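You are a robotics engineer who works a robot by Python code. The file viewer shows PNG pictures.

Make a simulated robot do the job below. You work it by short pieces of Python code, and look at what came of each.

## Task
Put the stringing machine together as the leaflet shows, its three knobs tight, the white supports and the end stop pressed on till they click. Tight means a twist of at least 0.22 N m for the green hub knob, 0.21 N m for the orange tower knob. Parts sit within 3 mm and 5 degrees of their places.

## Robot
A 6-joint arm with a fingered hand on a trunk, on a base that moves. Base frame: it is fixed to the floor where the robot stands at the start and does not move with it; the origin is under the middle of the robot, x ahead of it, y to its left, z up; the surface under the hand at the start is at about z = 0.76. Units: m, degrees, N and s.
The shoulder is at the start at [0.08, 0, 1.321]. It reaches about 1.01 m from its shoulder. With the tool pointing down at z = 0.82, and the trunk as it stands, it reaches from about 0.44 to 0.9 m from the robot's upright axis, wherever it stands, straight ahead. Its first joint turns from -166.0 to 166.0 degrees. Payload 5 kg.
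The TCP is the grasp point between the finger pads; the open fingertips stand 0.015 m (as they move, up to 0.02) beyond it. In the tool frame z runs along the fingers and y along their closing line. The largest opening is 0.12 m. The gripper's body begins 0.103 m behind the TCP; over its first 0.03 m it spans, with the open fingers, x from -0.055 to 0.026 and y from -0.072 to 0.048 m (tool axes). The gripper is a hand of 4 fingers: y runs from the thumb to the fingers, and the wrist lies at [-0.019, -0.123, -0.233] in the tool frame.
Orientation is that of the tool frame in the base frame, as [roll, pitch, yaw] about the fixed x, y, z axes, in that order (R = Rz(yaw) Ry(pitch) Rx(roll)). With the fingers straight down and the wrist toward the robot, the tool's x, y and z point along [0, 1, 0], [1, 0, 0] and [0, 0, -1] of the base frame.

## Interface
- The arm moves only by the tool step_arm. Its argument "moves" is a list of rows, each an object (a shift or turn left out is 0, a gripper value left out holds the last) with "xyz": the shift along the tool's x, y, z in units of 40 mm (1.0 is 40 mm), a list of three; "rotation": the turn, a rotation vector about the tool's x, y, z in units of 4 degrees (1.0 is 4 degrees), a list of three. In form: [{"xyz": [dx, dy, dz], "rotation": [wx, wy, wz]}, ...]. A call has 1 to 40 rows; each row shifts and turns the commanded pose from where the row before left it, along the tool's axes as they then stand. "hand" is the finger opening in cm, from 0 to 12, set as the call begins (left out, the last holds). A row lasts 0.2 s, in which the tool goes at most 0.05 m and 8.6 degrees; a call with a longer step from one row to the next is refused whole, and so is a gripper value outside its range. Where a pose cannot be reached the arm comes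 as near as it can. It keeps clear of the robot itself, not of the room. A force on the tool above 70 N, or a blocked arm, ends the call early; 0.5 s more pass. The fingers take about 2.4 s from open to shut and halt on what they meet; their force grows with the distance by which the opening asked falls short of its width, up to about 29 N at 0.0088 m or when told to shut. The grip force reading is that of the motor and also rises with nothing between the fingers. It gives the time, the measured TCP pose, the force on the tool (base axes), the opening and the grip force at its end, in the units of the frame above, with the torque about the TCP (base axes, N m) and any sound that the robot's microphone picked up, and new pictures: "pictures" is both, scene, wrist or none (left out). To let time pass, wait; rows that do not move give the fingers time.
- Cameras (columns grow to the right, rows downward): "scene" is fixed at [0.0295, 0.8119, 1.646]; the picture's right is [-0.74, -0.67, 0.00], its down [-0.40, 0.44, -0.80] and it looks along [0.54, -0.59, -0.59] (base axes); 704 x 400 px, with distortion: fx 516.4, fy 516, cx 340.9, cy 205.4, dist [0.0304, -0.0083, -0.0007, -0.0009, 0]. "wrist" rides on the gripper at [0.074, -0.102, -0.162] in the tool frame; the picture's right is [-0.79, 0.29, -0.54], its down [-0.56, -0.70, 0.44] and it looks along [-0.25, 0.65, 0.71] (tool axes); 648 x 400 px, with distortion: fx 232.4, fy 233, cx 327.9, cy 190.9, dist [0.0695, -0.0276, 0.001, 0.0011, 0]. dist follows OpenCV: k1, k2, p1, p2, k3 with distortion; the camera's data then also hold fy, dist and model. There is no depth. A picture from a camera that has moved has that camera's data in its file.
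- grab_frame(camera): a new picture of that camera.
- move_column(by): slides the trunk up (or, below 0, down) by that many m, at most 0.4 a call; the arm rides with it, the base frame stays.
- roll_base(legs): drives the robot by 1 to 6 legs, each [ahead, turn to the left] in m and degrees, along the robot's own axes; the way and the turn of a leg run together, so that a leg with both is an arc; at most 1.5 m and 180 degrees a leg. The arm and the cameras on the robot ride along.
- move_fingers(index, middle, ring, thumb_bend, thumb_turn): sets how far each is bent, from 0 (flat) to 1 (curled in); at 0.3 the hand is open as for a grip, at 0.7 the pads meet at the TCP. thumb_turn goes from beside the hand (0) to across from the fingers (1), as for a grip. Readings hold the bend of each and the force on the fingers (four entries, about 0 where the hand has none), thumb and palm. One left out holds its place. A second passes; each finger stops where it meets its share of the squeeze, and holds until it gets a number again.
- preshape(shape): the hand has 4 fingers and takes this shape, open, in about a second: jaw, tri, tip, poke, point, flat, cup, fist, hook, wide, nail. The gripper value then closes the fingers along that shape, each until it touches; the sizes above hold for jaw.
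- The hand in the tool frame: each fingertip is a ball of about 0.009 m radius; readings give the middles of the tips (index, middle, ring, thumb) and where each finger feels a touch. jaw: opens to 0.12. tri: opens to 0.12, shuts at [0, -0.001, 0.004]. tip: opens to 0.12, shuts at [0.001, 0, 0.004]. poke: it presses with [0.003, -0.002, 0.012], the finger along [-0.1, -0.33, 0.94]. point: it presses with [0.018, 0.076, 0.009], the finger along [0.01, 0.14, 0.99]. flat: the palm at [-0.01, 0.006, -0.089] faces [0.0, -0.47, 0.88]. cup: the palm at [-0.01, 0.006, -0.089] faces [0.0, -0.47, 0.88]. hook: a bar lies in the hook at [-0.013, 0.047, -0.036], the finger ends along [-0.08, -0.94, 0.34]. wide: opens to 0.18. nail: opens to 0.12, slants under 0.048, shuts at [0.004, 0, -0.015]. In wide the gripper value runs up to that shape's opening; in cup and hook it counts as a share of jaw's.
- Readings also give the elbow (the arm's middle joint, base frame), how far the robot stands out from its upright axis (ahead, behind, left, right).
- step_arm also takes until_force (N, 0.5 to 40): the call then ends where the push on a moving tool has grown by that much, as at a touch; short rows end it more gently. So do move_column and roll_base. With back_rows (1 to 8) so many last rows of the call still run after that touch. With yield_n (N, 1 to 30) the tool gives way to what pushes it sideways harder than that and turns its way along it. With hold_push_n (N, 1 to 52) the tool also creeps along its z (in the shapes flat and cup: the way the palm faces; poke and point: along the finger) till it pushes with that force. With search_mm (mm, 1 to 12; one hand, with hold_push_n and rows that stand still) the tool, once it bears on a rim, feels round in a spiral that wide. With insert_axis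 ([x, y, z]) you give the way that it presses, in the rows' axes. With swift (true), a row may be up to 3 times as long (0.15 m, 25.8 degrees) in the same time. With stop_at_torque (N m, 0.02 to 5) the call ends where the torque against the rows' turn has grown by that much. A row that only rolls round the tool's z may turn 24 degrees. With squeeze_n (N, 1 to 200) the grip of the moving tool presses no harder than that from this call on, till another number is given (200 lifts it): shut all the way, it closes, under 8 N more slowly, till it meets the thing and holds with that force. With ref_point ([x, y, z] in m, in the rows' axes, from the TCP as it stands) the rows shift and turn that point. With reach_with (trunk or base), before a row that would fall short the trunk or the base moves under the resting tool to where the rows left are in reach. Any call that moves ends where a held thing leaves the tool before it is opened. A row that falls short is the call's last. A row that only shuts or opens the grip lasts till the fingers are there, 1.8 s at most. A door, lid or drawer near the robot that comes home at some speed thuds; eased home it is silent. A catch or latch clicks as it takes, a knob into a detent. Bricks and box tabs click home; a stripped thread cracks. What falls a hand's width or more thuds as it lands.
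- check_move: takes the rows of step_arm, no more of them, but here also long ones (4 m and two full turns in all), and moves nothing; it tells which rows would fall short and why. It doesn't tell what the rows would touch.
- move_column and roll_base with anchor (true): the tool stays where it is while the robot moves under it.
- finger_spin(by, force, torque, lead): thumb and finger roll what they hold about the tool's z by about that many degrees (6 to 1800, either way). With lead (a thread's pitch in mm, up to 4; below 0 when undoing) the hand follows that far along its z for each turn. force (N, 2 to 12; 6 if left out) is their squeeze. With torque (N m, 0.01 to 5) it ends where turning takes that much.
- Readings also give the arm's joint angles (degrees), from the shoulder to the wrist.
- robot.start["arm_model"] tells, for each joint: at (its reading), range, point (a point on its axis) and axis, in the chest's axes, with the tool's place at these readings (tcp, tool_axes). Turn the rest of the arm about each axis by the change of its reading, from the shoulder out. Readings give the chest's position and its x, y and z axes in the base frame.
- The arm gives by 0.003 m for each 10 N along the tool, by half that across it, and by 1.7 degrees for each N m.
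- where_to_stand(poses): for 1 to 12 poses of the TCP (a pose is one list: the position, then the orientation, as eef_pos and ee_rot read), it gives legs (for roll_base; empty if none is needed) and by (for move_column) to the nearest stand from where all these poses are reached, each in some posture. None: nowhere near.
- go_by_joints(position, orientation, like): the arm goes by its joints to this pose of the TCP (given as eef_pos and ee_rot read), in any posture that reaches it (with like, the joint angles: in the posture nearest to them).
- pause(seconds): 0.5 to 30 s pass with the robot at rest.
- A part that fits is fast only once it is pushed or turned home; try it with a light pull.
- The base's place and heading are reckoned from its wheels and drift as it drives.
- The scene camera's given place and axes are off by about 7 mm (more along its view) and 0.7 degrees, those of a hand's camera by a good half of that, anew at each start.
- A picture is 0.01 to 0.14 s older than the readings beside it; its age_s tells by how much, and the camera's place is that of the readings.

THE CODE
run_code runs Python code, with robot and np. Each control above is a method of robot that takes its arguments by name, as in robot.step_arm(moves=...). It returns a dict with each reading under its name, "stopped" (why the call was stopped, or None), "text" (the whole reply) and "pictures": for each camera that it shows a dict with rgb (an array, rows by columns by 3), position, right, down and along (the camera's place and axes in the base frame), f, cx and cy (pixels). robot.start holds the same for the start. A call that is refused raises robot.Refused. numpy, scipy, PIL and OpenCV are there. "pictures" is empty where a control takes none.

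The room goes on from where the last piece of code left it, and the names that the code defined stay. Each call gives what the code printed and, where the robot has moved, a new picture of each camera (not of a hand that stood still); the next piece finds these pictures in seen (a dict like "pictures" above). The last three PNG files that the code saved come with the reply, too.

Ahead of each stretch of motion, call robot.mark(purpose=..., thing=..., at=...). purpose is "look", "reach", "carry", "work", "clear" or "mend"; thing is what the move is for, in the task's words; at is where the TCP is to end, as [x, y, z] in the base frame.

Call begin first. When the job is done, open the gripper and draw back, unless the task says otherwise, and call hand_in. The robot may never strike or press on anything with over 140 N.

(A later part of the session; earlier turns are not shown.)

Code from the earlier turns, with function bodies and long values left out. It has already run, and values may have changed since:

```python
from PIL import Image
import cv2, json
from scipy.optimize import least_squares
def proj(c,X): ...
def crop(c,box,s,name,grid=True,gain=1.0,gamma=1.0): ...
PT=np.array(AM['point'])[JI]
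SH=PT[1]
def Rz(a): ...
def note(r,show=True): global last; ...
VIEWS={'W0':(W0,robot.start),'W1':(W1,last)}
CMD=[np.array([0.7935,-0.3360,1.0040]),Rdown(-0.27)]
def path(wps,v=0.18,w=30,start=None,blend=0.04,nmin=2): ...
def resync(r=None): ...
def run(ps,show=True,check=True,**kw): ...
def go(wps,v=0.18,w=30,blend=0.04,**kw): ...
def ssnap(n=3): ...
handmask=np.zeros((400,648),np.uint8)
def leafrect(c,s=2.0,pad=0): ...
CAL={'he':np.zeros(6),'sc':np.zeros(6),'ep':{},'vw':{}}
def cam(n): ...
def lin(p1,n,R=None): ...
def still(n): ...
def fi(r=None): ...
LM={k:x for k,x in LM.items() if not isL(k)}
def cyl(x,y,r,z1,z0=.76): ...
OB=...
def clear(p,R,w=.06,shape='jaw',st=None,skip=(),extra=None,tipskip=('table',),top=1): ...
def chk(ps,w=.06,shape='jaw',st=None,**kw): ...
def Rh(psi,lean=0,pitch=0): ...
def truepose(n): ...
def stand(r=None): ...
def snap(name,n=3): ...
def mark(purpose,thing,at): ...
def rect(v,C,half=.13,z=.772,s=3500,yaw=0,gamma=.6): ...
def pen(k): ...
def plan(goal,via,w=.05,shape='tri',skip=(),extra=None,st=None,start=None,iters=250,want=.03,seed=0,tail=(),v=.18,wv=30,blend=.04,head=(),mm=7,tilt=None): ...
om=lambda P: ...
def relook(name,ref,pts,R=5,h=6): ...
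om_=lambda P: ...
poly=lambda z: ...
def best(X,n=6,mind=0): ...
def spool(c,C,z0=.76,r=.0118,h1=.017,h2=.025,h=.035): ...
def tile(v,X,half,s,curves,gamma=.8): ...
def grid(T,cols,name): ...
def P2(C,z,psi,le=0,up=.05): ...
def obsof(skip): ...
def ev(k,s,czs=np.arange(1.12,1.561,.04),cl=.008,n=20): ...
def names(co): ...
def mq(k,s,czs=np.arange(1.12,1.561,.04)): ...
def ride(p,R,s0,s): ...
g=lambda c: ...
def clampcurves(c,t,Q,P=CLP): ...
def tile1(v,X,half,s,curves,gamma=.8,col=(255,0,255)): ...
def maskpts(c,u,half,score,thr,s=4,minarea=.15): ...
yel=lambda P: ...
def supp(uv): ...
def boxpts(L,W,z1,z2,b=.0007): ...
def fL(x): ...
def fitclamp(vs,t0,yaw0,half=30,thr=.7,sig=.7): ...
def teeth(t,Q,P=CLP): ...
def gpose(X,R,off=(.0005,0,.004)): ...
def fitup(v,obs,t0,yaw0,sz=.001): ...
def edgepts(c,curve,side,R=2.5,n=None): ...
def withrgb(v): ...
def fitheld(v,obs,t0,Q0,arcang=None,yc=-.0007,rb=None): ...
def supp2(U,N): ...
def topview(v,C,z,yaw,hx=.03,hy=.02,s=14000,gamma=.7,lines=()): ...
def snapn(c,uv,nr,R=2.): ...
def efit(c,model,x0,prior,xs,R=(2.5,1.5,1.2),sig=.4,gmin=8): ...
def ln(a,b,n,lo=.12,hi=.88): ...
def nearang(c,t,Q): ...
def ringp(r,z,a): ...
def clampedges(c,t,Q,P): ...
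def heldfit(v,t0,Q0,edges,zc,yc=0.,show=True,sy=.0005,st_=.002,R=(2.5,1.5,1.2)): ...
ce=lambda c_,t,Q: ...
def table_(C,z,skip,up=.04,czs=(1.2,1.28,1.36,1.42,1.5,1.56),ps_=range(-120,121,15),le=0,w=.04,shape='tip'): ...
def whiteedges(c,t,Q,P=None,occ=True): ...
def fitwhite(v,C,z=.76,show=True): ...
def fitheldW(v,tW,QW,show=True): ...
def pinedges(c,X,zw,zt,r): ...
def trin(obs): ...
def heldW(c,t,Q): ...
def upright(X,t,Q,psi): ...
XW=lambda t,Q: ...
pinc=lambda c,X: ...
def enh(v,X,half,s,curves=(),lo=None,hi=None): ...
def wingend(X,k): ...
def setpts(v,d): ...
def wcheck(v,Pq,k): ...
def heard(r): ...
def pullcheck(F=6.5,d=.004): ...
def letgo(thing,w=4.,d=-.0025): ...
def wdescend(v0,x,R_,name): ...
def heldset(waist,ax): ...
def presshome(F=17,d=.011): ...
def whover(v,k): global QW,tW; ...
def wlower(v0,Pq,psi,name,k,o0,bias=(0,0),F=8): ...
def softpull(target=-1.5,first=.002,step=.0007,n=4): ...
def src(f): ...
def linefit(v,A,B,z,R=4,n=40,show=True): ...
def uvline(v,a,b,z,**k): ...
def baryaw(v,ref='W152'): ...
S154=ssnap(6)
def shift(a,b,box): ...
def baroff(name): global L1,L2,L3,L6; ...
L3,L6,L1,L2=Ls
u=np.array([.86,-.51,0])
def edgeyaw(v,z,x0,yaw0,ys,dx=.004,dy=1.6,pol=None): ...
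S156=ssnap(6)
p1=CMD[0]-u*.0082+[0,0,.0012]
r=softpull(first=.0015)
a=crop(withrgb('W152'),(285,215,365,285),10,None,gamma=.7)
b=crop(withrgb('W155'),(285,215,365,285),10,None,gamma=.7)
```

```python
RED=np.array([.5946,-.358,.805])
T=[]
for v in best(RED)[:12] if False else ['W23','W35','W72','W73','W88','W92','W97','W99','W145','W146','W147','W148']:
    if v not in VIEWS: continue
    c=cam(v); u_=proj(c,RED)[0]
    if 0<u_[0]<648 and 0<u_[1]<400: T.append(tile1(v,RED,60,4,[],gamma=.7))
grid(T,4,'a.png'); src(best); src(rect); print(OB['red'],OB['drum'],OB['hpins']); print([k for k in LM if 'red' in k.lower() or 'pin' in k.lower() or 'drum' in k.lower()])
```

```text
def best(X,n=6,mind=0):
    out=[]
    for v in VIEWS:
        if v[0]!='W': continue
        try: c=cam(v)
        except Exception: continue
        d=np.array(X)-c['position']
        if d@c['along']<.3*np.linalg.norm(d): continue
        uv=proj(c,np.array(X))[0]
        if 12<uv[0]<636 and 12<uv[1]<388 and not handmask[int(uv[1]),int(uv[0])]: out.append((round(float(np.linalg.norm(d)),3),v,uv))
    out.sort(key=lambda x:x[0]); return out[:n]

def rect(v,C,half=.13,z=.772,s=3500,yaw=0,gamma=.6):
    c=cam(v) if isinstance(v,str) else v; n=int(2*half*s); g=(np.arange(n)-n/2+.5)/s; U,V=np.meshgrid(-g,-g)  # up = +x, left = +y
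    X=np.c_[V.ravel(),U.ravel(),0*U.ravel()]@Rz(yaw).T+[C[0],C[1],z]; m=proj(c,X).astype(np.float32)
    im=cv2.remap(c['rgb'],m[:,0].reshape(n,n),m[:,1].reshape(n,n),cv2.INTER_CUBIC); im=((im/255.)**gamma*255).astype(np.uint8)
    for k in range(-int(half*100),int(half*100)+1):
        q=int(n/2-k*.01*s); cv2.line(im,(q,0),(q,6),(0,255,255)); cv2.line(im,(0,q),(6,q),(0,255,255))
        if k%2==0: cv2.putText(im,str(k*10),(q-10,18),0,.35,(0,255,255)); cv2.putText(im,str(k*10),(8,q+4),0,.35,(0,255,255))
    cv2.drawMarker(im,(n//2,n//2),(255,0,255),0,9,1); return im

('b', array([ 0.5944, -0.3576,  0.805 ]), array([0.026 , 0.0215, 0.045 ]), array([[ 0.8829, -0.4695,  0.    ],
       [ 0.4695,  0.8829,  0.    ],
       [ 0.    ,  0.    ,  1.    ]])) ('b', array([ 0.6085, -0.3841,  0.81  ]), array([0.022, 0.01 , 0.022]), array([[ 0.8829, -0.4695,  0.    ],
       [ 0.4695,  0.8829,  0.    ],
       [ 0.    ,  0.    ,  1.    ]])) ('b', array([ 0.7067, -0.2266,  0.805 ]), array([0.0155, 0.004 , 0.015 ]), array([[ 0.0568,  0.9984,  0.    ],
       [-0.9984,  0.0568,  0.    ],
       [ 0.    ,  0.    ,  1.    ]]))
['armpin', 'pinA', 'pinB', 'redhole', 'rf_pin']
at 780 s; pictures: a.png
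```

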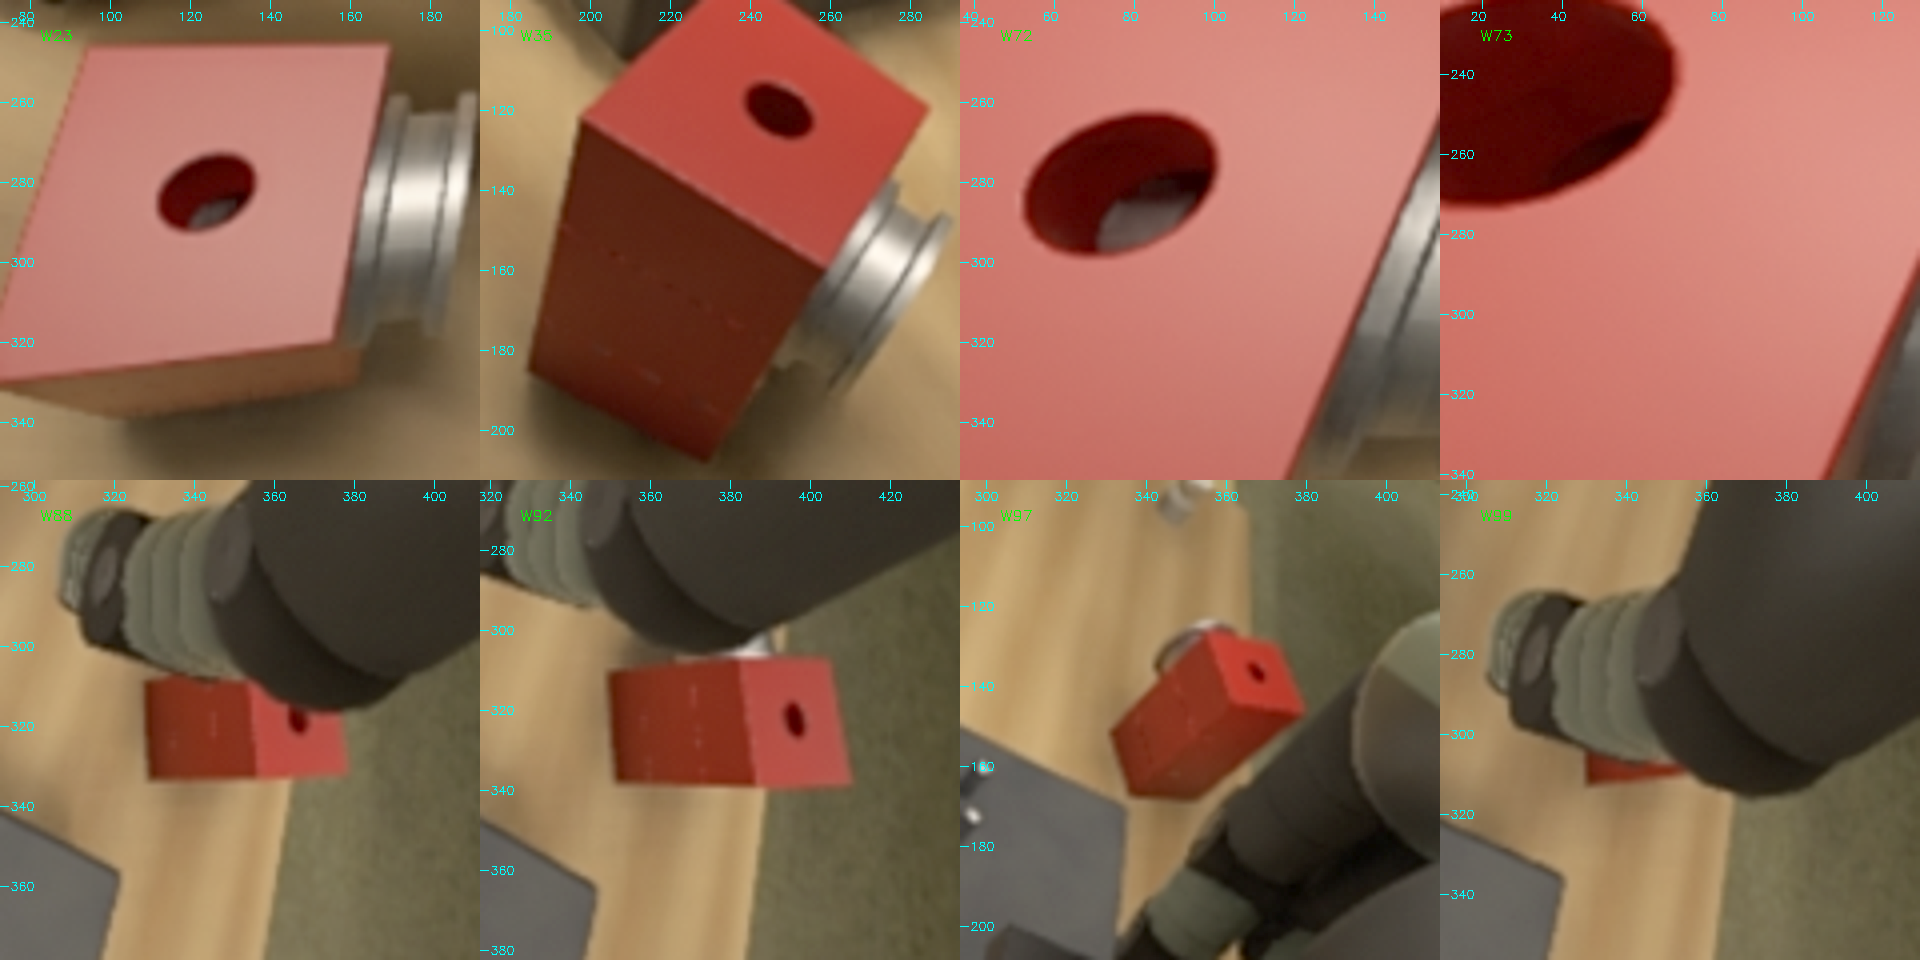

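```python
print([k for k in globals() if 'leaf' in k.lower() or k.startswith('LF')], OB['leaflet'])
print([(k,np.round(v,3)) for k,v in LM.items() if k[0] in 'Ll' ][:20])
import os; print(sorted(f for f in os.listdir('.') if f.endswith('.png')), os.getcwd())
```

```text
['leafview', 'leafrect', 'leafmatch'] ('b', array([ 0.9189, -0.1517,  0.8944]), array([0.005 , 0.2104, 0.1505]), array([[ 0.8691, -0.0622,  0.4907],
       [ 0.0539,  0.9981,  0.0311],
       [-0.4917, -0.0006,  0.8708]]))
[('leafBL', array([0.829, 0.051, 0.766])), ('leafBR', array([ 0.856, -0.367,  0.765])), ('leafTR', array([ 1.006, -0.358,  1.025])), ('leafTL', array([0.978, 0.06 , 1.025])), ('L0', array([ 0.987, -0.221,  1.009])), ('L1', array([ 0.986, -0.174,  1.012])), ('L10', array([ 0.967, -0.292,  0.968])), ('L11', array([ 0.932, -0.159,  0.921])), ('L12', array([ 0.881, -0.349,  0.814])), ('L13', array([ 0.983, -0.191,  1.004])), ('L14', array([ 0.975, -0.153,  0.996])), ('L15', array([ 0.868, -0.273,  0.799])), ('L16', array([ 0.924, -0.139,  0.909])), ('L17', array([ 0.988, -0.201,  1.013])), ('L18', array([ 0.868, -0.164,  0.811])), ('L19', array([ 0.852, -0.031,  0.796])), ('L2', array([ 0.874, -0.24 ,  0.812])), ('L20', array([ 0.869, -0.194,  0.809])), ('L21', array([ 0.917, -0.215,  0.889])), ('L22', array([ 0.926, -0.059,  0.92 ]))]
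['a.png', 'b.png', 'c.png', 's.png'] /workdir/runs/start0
at 780 s; pictures: none, as the robot has not moved
```

```python
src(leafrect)
BL,BR,TR,TL=[LM[k] for k in ('leafBL','leafBR','leafTR','leafTL')]
def lp(a,b): return BL+(BR-BL)*a+(TL-BL)*b
for nm,(a,b) in (('9',(.125,.14)),('10',(.375,.14)),('above',(.75,.14))): print(nm,[(d,v) for d,v,_ in best(lp(a,b),8)])
```

```text
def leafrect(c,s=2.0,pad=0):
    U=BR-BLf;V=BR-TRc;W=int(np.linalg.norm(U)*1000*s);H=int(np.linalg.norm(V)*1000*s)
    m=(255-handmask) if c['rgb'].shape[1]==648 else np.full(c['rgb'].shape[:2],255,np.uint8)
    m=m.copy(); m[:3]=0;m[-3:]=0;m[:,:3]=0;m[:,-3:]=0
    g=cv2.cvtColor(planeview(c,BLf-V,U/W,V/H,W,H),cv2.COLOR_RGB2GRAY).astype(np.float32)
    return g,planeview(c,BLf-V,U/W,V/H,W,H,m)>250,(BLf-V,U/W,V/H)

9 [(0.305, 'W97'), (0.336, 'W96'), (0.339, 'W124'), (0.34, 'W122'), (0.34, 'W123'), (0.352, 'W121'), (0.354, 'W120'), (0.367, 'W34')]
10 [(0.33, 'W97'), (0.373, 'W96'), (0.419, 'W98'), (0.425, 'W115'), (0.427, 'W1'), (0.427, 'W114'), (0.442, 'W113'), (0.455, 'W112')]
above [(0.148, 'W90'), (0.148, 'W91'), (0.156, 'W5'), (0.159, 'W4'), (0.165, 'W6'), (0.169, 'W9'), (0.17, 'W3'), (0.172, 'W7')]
at 780 s; pictures: none, as the robot has not moved
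```

```python
def lview(v,a0,a1,b0,b1,s=3.):
    c=dict(cam(v),rgb=withrgb(v)['rgb']); W=int((a1-a0)*418*s); H=int((b1-b0)*300*s)
    A,B=np.meshgrid(np.linspace(a0,a1,W),np.linspace(b1,b0,H)); X=BL+A.ravel()[:,None]*(BR-BL)+B.ravel()[:,None]*(TL-BL); m=proj(c,X).astype(np.float32)
    im=cv2.remap(c['rgb'],m[:,0].reshape(H,W),m[:,1].reshape(H,W),cv2.INTER_CUBIC); cv2.putText(im,v,(5,15),0,.5,(0,255,0)); return im
cand=[]
for v in VIEWS:
    if v[0]!='W': continue
    try: c=cam(v)
    except Exception: continue
    P=np.array([lp(a,b) for a in (.03,.25,.48) for b in (.02,.28)]); d=P-c['position']
    if ((d@np.array(c['along']))<.02).any(): continue
    U=proj(c,P); ok=[(0<x<648 and 0<y<400 and not handmask[int(y),int(x)]) for x,y in U]
    ar=cv2.contourArea(U[[0,1,5,4]].astype(np.float32))
    if sum(ok)>=4: cand.append((round(ar*sum(ok)/6),v,sum(ok)))
cand.sort(reverse=True); print(cand[:8])
grid([lview(v,0,.52,0,.32,3.5) for _,v,_ in cand[:4]]+[lview('W155',0.2,.72,0,.32,3.5),lview('W149',0.2,.72,0,.32,3.5)],2,'a.png')
grid([lview(v,.48,1,0,.32,3.5) for v in ('W90','W5','W1','W149')],2,'b.png')
```

```text
[(12667, 'W97', np.int64(5)), (8457, 'W96', 6), (8004, 'W98', 6), (7801, 'W1', np.int64(5)), (5418, 'W74', 6), (4449, 'W71', 6), (3814, 'W34', 4), (3810, 'W0', 6)]
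at 780 s; pictures: a.png, b.png
```

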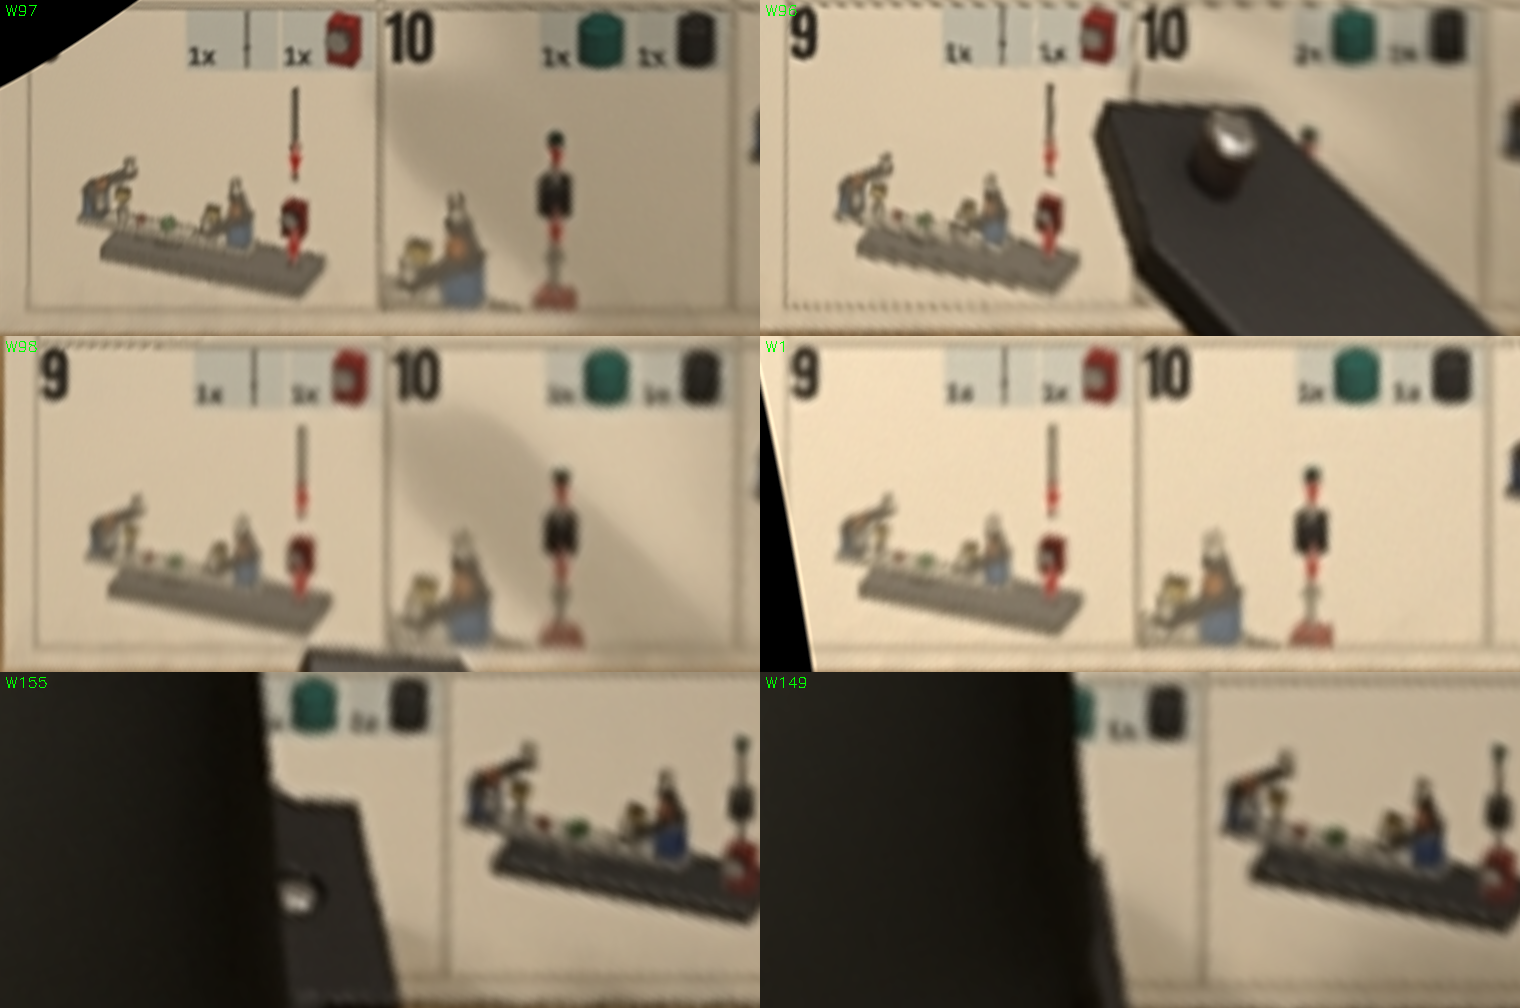

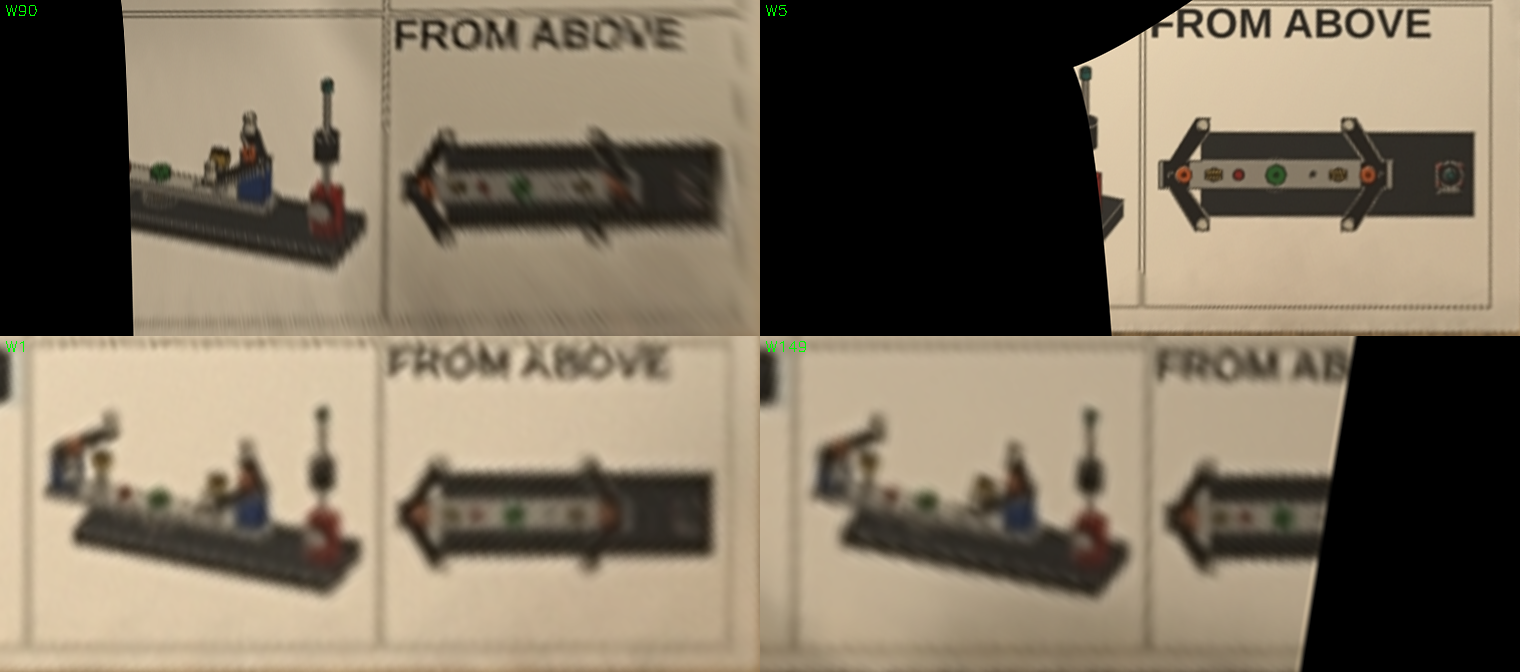

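```python
def wc(v): return dict(cam(v),rgb=withrgb(v)['rgb'])
def boxedges(c,t,Q,D,n=10,m=.1,which=None):
    "visible edges of a box with base centre t, axes Q, size D"
    h=np.array(D)/2; C=t+Q@[0,0,h[2]]; e=Q.T@(c['position']-C); out={}
    for a in range(3):
        b,d=(a+1)%3,(a+2)%3
        for sb in (-1,1):
            for sd_ in (-1,1):
                if e[b]*sb>h[b] or e[d]*sd_>h[d]:
                    P=np.zeros((n,3)); P[:,a]=np.linspace(-1+2*m,1-2*m,n)*h[a]; P[:,b]=sb*h[b]; P[:,d]=sd_*h[d]
                    key=''.join(sorted(['xyz'[b]+'+-'[sb<0],'xyz'[d]+'+-'[sd_<0]])); out[key]=P@Q.T+C
    return out if which is None else [out[k] for k in which if k in out]
DR=np.array([.052,.043,.089]); tR0=np.array([.5944,-.3576,.760])
T=[]
for v in ('W23','W35','W72','W92','W97','W88'):
    c=cam(v); E=boxedges(c,tR0,Rz(28),DR,m=0); print(v,list(E))
    hw={'W23':90,'W35':75,'W72':150}.get(v,45); im=tile1(v,tR0+[0,0,.075 if v in('W23','W72') else .05],hw,600/2/hw,list(E.values())+[ringp(.006,.089,np.linspace(0,360,30))+tR0],gamma=.7); T.append(im[:600,:600])
grid(T,3,'a.png')
```

```text
W23 ['y-z-', 'y-z+', 'y+z+', 'x-z-', 'x-z+', 'x+z+', 'x-y-', 'x-y+', 'x+y-']
W35 ['y-z-', 'y-z+', 'y+z+', 'x-z-', 'x-z+', 'x+z+', 'x-y-', 'x-y+', 'x+y-']
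W72 ['y-z-', 'y-z+', 'y+z+', 'x-z+', 'x+z+', 'x-y-', 'x+y-']
W92 ['y-z+', 'y+z+', 'x+z-', 'x-z+', 'x+z+', 'x+y-', 'x+y+']
W97 ['y-z+', 'y+z-', 'y+z+', 'x+z-', 'x-z+', 'x+z+', 'x-y+', 'x+y-', 'x+y+']
W88 ['y-z+', 'y+z+', 'x+z-', 'x-z+', 'x+z+', 'x+y-', 'x+y+']
at 780 s; pictures: a.png
```

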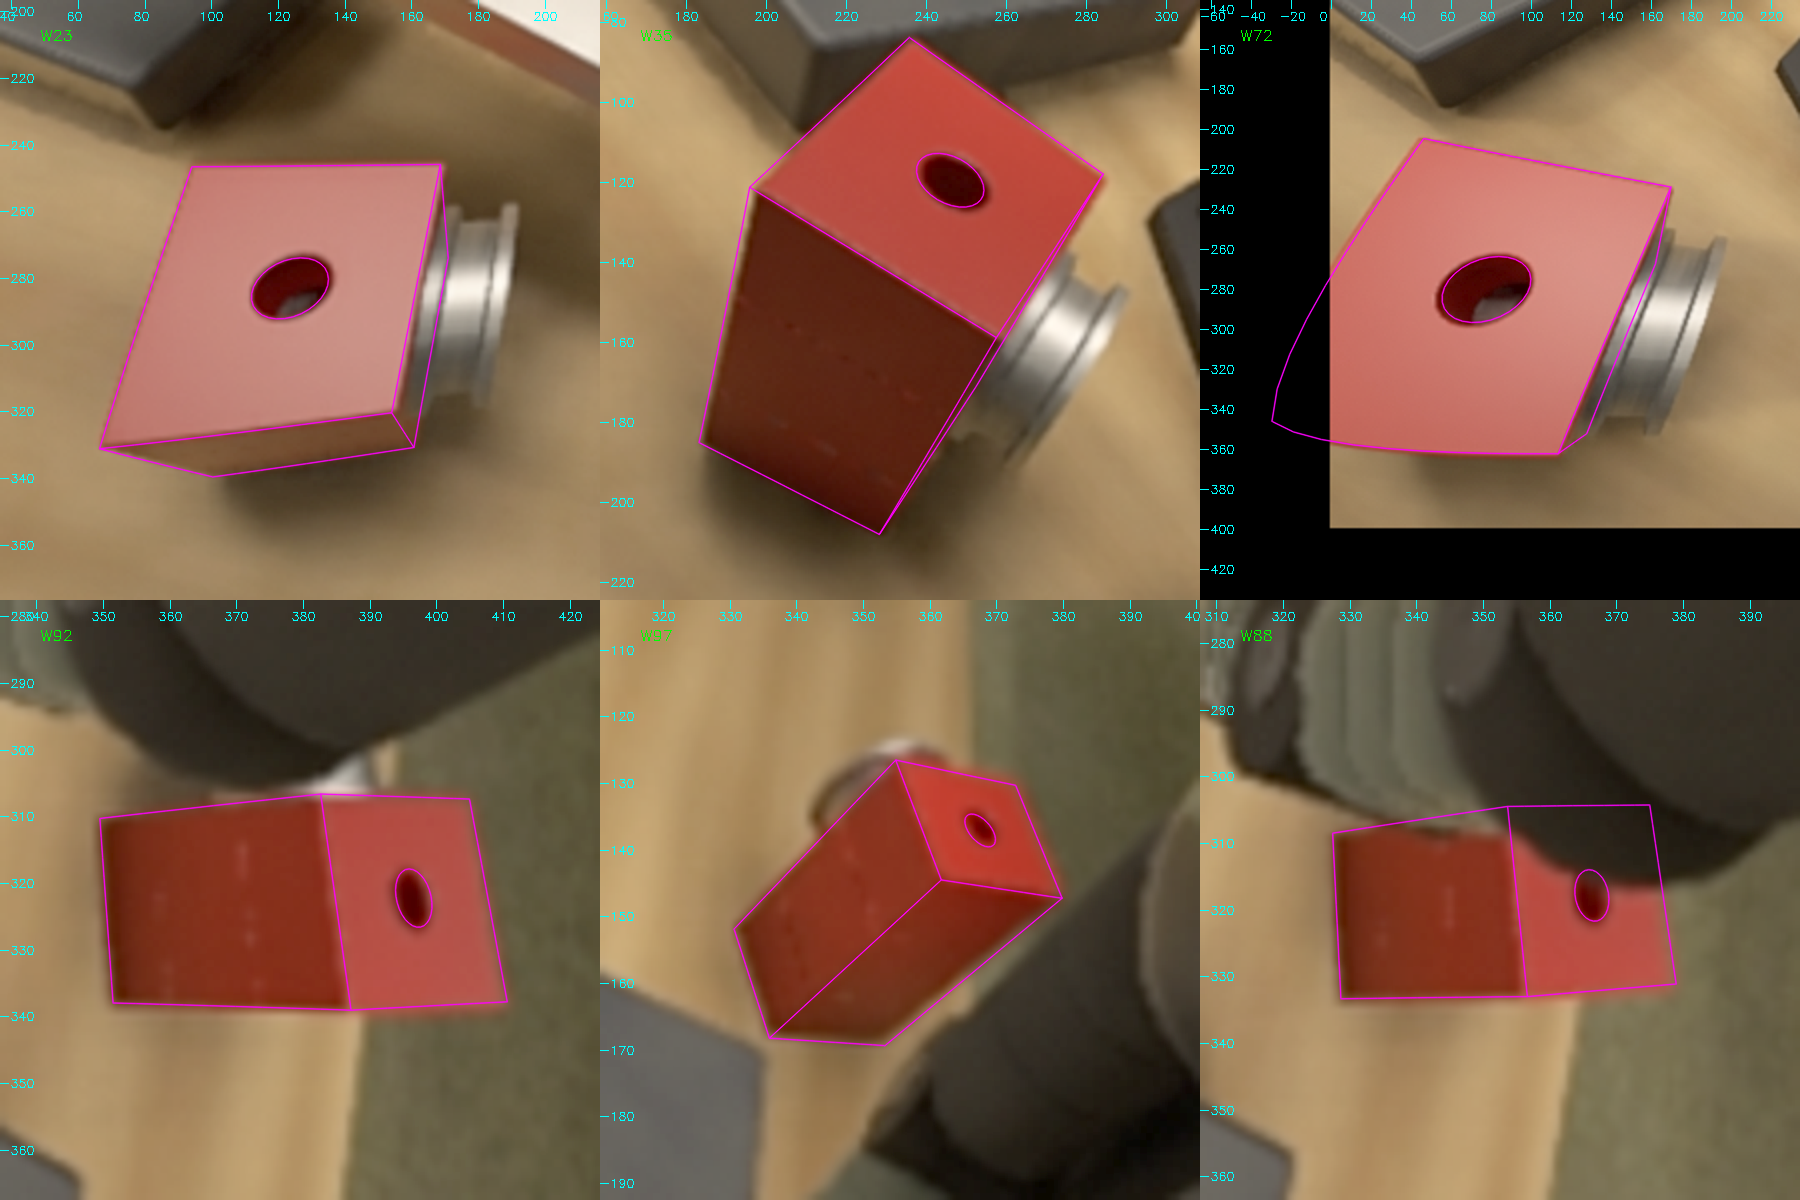

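```python
VS={'W23':['y-z+','y+z+','x-z-','x-z+','x+z+','x-y+'],'W35':['y-z+','y+z+','x-z-','x-z+','x+z+','x-y+','x-y-'],'W92':['y+z+','x+z-','x-z+','x+z+','x+y-','x+y+'],'W97':['y+z-','y+z+','x+z-','x-z+','x+z+','x-y+','x+y-']}
def redmodel(x,i,v):
    t=tR0+x[4+3*i:7+3*i]; return boxedges(cam(v),t,Rz(x[3]),x[:3],which=VS[v])+[ringp(x[-1],x[2],np.linspace(0,340,12))+t]
x=np.r_[DR,28,np.zeros(12),.006]
for R_ in (2,1.3):
    dat=[]
    for i,v in enumerate(VS):
        c=wc(v); U=[proj(c,e) for e in redmodel(x,i,v)]; N=[]
        for u_ in U: tg=np.gradient(u_,axis=0); n_=np.c_[tg[:,1],-tg[:,0]]; N.append(n_/np.linalg.norm(n_,axis=1)[:,None])
        U,N=np.vstack(U),np.vstack(N); d,g_=snapn(c,U,N,R_); dat.append((c,U+d[:,None]*N,N,g_>8))
    f=lambda x:np.concatenate([w*((proj(c,np.vstack(redmodel(x,i,v)))-E)*N).sum(1)/.3 for i,(v,(c,E,N,w)) in enumerate(zip(VS,dat))]+[x[4:16]/.0012])
    s=least_squares(f,x,x_scale=[.001]*3+[1]+[.001]*13,loss='soft_l1'); x=s.x
print((x[:3]*1e3).round(1),x[3].round(1),(x[4:16]*1e3).round(1).reshape(4,3),x[-1],np.median(abs(s.fun))*.3)
DR=x[:3].copy()
HDc=np.array([.7072,-.2274,.805]); B=best(HDc,12); print([(d,v) for d,v,_ in B])
grid([tile1(v,HDc,40,6,pinc2 if False else [np.array([[*LM[k][:2],.797],LM[k]]) for k in ('pinA','pinB')],gamma=.6) for _,v,_ in B[:8]],4,'a.png')
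```

```text
[51.8 43.7 89.5] 28.0 [[ 0.3 -0.2 -0.6]
 [ 0.1 -1.2  0. ]
 [ 1.3  1.1  0.2]
 [ 0.2 -1.2 -0.3]] 0.006289105107261725 0.18199376451252344
[(0.268, 'W72'), (0.352, 'W23'), (0.355, 'W35'), (0.359, 'W1'), (0.393, 'W97'), (0.405, 'W99'), (0.441, 'W74'), (0.452, 'W88'), (0.455, 'W0'), (0.462, 'W98'), (0.485, 'W71'), (0.709, 'W70')]
at 780 s; pictures: a.png
```

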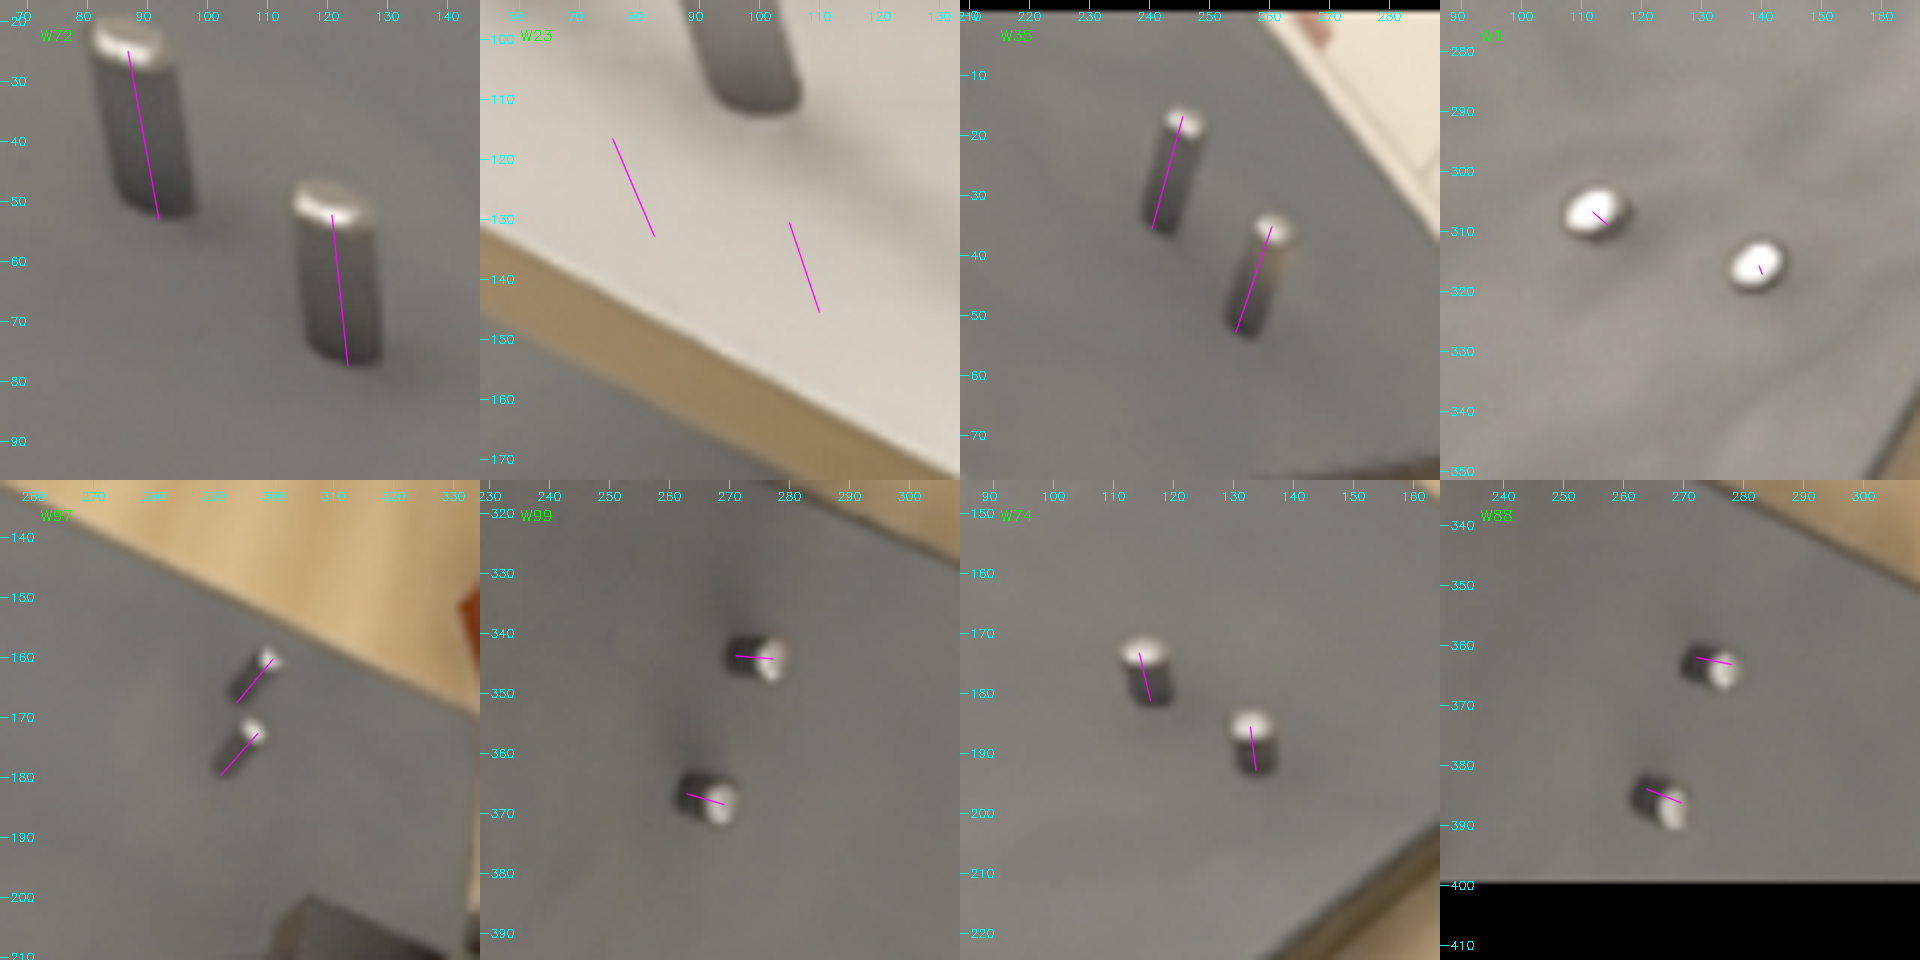

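```python
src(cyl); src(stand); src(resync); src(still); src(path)
print(OB['sLF'],OB.get('pRF'))
OB['sRF']=cyl(.5917,-.0262,.012,.962,.925); OB.pop('pRF',None)
st=stand(); print(st)
gR=np.array([.5946,-.3578,.8495-.022])
Gp=gpose(gR,Rh(28)); print(Gp[0],clear(*Gp,.075,'tri',skip=('red','drum'),top=3),clear(*Gp,.075,'tri',top=3))
Pp=gpose([.7072,-.2274,.799+.0895-.022],Rh(-86.6)); print(Pp[0],clear(*Pp,.052,'tri',skip=('hpins',),top=3),clear(*Pp,.075,'tri',skip=('hpins',),top=3),clear(Pp[0]+[0,0,.06],Pp[1],.052,'tri',top=3))
```

```text
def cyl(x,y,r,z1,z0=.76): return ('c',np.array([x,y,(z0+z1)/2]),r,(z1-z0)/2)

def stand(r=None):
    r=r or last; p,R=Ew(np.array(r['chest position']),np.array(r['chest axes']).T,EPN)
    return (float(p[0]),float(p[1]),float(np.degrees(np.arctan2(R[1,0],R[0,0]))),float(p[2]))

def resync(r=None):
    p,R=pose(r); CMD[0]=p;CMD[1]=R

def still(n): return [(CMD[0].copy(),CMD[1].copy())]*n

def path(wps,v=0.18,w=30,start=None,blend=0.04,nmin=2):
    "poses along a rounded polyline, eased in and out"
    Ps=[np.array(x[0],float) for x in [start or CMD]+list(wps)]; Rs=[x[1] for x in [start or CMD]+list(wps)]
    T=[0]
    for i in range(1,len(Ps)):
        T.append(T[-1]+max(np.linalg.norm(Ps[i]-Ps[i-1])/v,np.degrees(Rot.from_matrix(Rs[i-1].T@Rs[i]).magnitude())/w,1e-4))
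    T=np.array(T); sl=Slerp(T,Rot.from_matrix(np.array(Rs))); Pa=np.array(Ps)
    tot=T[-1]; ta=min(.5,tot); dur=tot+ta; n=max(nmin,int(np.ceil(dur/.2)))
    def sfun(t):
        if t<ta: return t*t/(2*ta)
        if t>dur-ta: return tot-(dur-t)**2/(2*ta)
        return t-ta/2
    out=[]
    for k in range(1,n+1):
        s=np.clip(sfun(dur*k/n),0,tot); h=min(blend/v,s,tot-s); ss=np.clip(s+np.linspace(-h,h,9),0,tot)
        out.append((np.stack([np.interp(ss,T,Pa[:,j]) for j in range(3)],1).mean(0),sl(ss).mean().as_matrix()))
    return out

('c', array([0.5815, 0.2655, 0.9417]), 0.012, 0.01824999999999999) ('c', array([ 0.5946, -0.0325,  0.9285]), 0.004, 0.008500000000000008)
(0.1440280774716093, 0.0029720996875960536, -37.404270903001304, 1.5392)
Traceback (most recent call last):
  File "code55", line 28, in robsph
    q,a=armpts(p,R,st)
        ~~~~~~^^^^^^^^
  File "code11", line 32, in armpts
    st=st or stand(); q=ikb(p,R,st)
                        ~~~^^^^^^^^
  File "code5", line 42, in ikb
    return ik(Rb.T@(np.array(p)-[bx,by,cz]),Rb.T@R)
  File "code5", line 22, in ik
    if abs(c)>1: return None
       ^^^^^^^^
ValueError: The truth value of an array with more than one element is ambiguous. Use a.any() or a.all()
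at 780 s; pictures: none, as the robot has not moved
```

```python
import linecache
EL1,EL2,EL3,EL6=L1,L2,L3,L6
L1=np.linalg.norm(PT[2]-SH); L2=np.linalg.norm(PT[4]-PT[2]); del baroff,baryaw
import types,dis
mine=set('u g_ T S P x s f d B BL BR TR TL E c v st L3 L4 L5 L6 L7 L8 L1b L1c Ls DR RED VS a b p R p0 p1 R0 R1 ps r o pt tw t1 t2 t3 Q1 Q2 Q3 A9 A1 P9 P1 c9 zz dz F i k n nm im U N dat Gp Pp gR HDc cand shift lp wc lview src linefit uvline boxedges redmodel edgeyaw tR0 hw ok ar'.split())
def globs(co):
    o=set(i.argval for i in dis.get_instructions(co) if i.opname=='LOAD_GLOBAL')
    for k_ in co.co_consts:
        if isinstance(k_,types.CodeType): o|=globs(k_)
    return o
for nm_,fn in list(globals().items()):
    if isinstance(fn,types.FunctionType) and fn.__code__.co_filename.startswith('code') and int(fn.__code__.co_filename[4:])<355:
        h=globs(fn.__code__)&mine
        if h: print(nm_,h)
print(clear(*Gp,.075,'tri',skip=('red','drum'),top=3),clear(*Gp,.075,'tri',top=3))
Pp=gpose([.7072,-.2274,.799+.0895-.022],Rh(-86.6)); print(Pp[0],clear(*Pp,.052,'tri',skip=('hpins',),top=3),clear(*Pp,.075,'tri',skip=('hpins',),top=3),clear(Pp[0]+[0,0,.06],Pp[1],.052,'tri',top=3))
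```

```text
leafrect {'BR'}
rect2 {'st'}
W {'p', 'R'}
poly {'a'}
table_ {'st'}
([(0.046, 'plate', 'tip'), (0.1, 'hpins', 'fing'), (0.113, 'table', 'curl')], 38.00399269116433) ([(0.01, 'red', 'tip'), (0.016, 'drum', 'tip'), (0.046, 'plate', 'tip')], 38.00399269116433)
[ 0.7067 -0.2274  0.8705] ([(0.053, 'mR0', 'thumb'), (0.055, 'twR', 'thumb'), (0.059, 'plate', 'tip')], 33.048741923128745) ([(0.048, 'mR0', 'thumb'), (0.05, 'twR', 'thumb'), (0.055, 'boR', 'thumb')], 33.048741923128745) ([(0.075, 'mR0', 'thumb'), (0.079, 'twR', 'thumb'), (0.082, 'boR', 'thumb')], 24.76109804467947)
at 780 s; pictures: none, as the robot has not moved
```

```python
resync()
p0,R0=CMD[0].copy(),CMD[1].copy()
Hv=(Gp[0]+[0,0,.055],Gp[1])
ps=plan(Hv,[(np.array([.592,-.13,1.0]),Rh(43))],w=.04,shape='tip',head=[(p0+[0,0,.045],R0)],skip=('sRF',),iters=0,want=.02)
chk(ps[3:],.04,'tip')
mark('clear','white support',p0+[0,0,.045])
r=run(still(4),hand=4,show=False); print(r['opening'] if 'opening' in r else {k:r[k] for k in r if 'width' in k or 'grip' in k},r.get('heard'),r['wrist_force']); fi()
```

```text
rows 14 min joint margin 16 at 5 [(0.018, 'eRF', 'tip', 0), (0.02, 'mR1', 'tip', 0), (0.022, 'red', 'tip', 13), (0.044, 'drum', 'tip', 13)]
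via [([0.592, -0.13, 1.0], 43, 0)] len 0.39
rows 11 min joint margin 16 at 2 [(0.022, 'red', 'tip', 10), (0.029, 'sRF', 'tip', 0), (0.044, 'drum', 'tip', 10), (0.06, 'mR1', 'tip', 0)]
{'mean force': [-0.33, 0.16, -0.15], "joints allow a turn about the tool's z of": [140.0, -50.0]}
{'width': 0.0444} None [-0.5, -0.1, -0.2]
   tips [0.0004, 0.0301, 0.0039] [-0.0122, -0.0045, -0.0563] [-0.0015, -0.0307, 0.0024] forces [0.1, 0.1, 0.1, 0.0, 0.0, 0.1] bend [0.56, 0.93, 0.95, 0.55, 1.0]
at 782 s; pictures: scene, wrist
```

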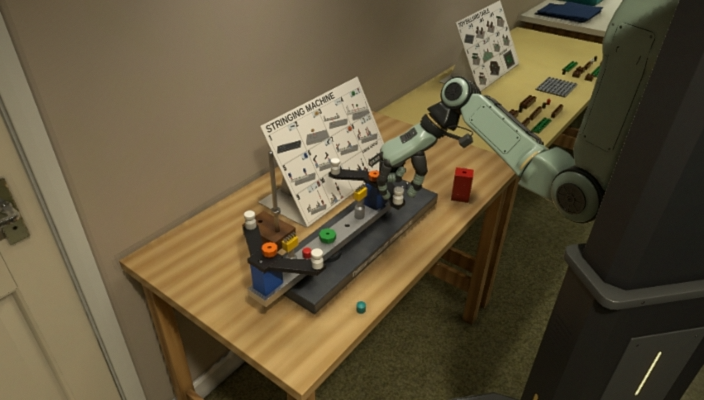

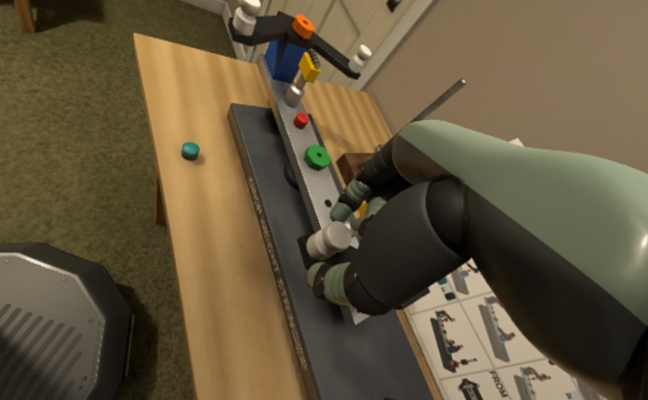

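```python
chk(ps,.09,'tip'); print(clear(*Hv,.11,'tri',top=3))
mark('reach','red head',Gp[0])
r=run(ps,hand=9); r=robot.preshape(shape='tri'); note(r); fi()
snap('W156')
c=wc('W156'); E=boxedges(c,tR0,Rz(28),DR,m=0); print(list(E))
Image.fromarray(tile1('W156',tR0+[0,0,.06],70,6,list(E.values())+[ringp(.0063,.0895,np.linspace(0,360,30))+tR0],gamma=.7)).save('a.png')
```

```text
rows 14 min joint margin 16 at 5 [(0.029, 'sRF', 'tip', 2), (0.031, 'eRF', 'tip', 0), (0.032, 'red', 'tip', 13), (0.036, 'mR1', 'tip', 0)]
([(0.039, 'red', 'tip'), (0.056, 'drum', 'tip'), (0.084, 'plate', 'tip')], 29.8781109132875)
t 785.7 pos [0.5951, -0.3644, 0.8894] rot [-179.9, -0.1, 117.7] F [0.3, -0.4, 0.8] T [-0.03, 0.03, 0.0] w 0.0855 ff 0.0 q [15.8, 15.6, 0.0, 75.0, 36.6, -85.4, -82.7] stop None
{"joints allow a turn about the tool's z of": [230.0, -100.0]}
   meas-cmd mm [ 2.4 -0.9  2.9] deg [0.04 0.14 0.2 ]
t 786.6 pos [0.5953, -0.3647, 0.8892] rot [-179.9, -0.1, 117.7] F [-0.8, -0.4, 0.1] T [0.03, -0.01, 0.01] w 0.1123 ff 0.2 q [15.7, 15.6, 0.0, 75.0, 36.5, -85.4, -82.7] stop None
   tips [0.0107, 0.0687, 0.0041] [-0.012, 0.0649, 0.0056] [0.0004, -0.0704, 0.0022] forces [0.1, 0.1, 0.0, 0.0, 0.0, 0.0] bend [0.3, 0.33, 0.95, 0.33, 0.97]
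['y-z+', 'y+z-', 'y+z+', 'x-z-', 'x-z+', 'x+z+', 'x-y-', 'x-y+', 'x+y+']
at 787 s; pictures: scene, wrist, a.png
```

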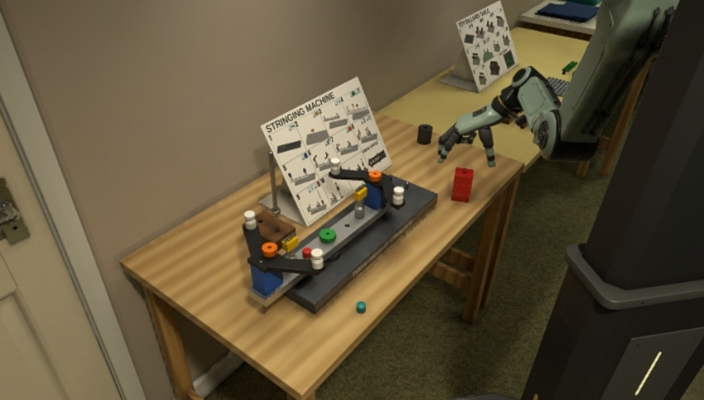

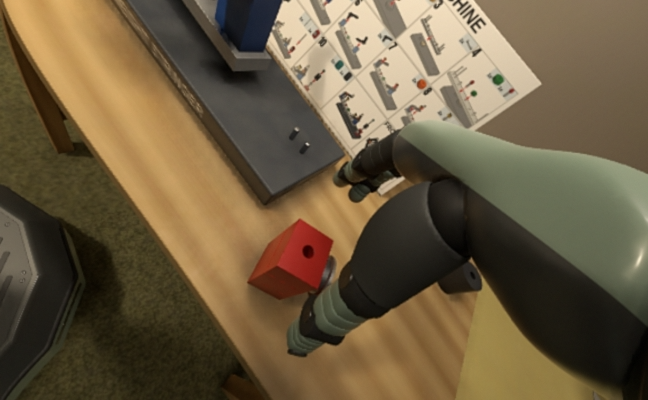

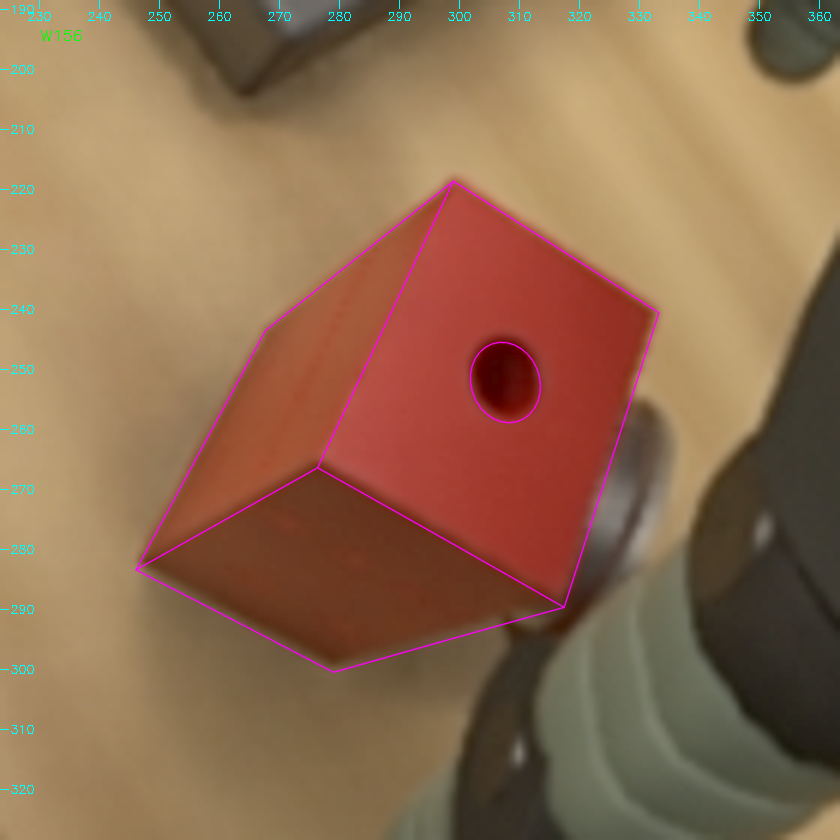

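```python
c=wc('W156'); wh=['y-z+','y+z-','y+z+','x-z-','x-z+','x+z+','x-y+','x+y+']
mod=lambda x:boxedges(c,tR0+x[:3],Rz(28+x[3]),DR,which=wh)+[ringp(.0063,.0895,np.linspace(0,340,12))+tR0+x[:3]]
x,sd,E,m=efit(c,mod,np.zeros(4),lambda x:x[:3]/.003,[.001]*3+[1]); print((x[:3]*1e3).round(1),x[3].round(2),sd.round(4),m)
tR1=tR0+x[:3]; yR1=28+x[3]
CMD[0],CMD[1]=truepose('W156')
Gp=gpose(tR1+[0,0,.0895-.022],Rh(yR1),off=(.001,0,.004)); print(Gp[0]-CMD[0])
r=go([Gp],v=.08,hand=7.2); fi()
mark('work','red head',Gp[0]) if False else None
r=run(still(7),hand=0,squeeze_n=26); fi()
snap('W157')
```

```text
[ 0.9  0.6 -0.6] -0.37 [0.0002 0.0001 0.0004 0.1722] 0.09519193811122484
[-0.0018  0.001  -0.0576]
t 788.5 pos [0.5931, -0.3656, 0.8304] rot [-179.9, 0.2, 116.8] F [-1.0, 0.2, 0.5] T [-0.01, 0.0, -0.02] w 0.0731 ff 0.0 q [16.0, 16.7, 0.0, 63.4, 37.6, -76.4, -88.7] stop None
{"joints allow a turn about the tool's z of": [200.0, -50.0]}
   meas-cmd mm [-0.6 -2.4 -0.5] deg [-0.22 -0.   -0.33]
   tips [0.0112, 0.044, 0.0055] [-0.011, 0.0448, 0.0048] [0.0001, -0.0465, 0.0044] forces [0.1, 0.1, 0.0, 0.1, 0.0, 0.1] bend [0.46, 0.46, 0.95, 0.45, 1.0]
t 791.3 pos [0.5931, -0.3656, 0.8305] rot [-179.8, 0.2, 116.9] F [-0.4, 0.5, 0.6] T [0.02, 0.04, 0.03] w 0.0445 ff 26.1 q [16.0, 16.7, 0.0, 63.4, 37.6, -76.4, -88.7] stop None
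{'mean force': [-0.07, 0.16, -0.1], 'touch': [[0.0106, 0.0271, 0.0052], [-0.0111, 0.0258, 0.0043], None, [-0.0003, -0.0267, 0.0035]], "joints allow a turn about the tool's z of": [200.0, -50.0]}
   meas-cmd mm [-0.6 -2.4 -0.4] deg [-0.27  0.08 -0.23]
   tips [0.0113, 0.0322, 0.0044] [-0.0107, 0.0318, 0.0032] [0.0009, -0.032, 0.0028] forces [13.0, 11.5, 0.1, 0.1, 24.9, 0.0] bend [0.55, 0.55, 1.0, 0.55, 1.0]
at 791 s; pictures: scene, wrist
```

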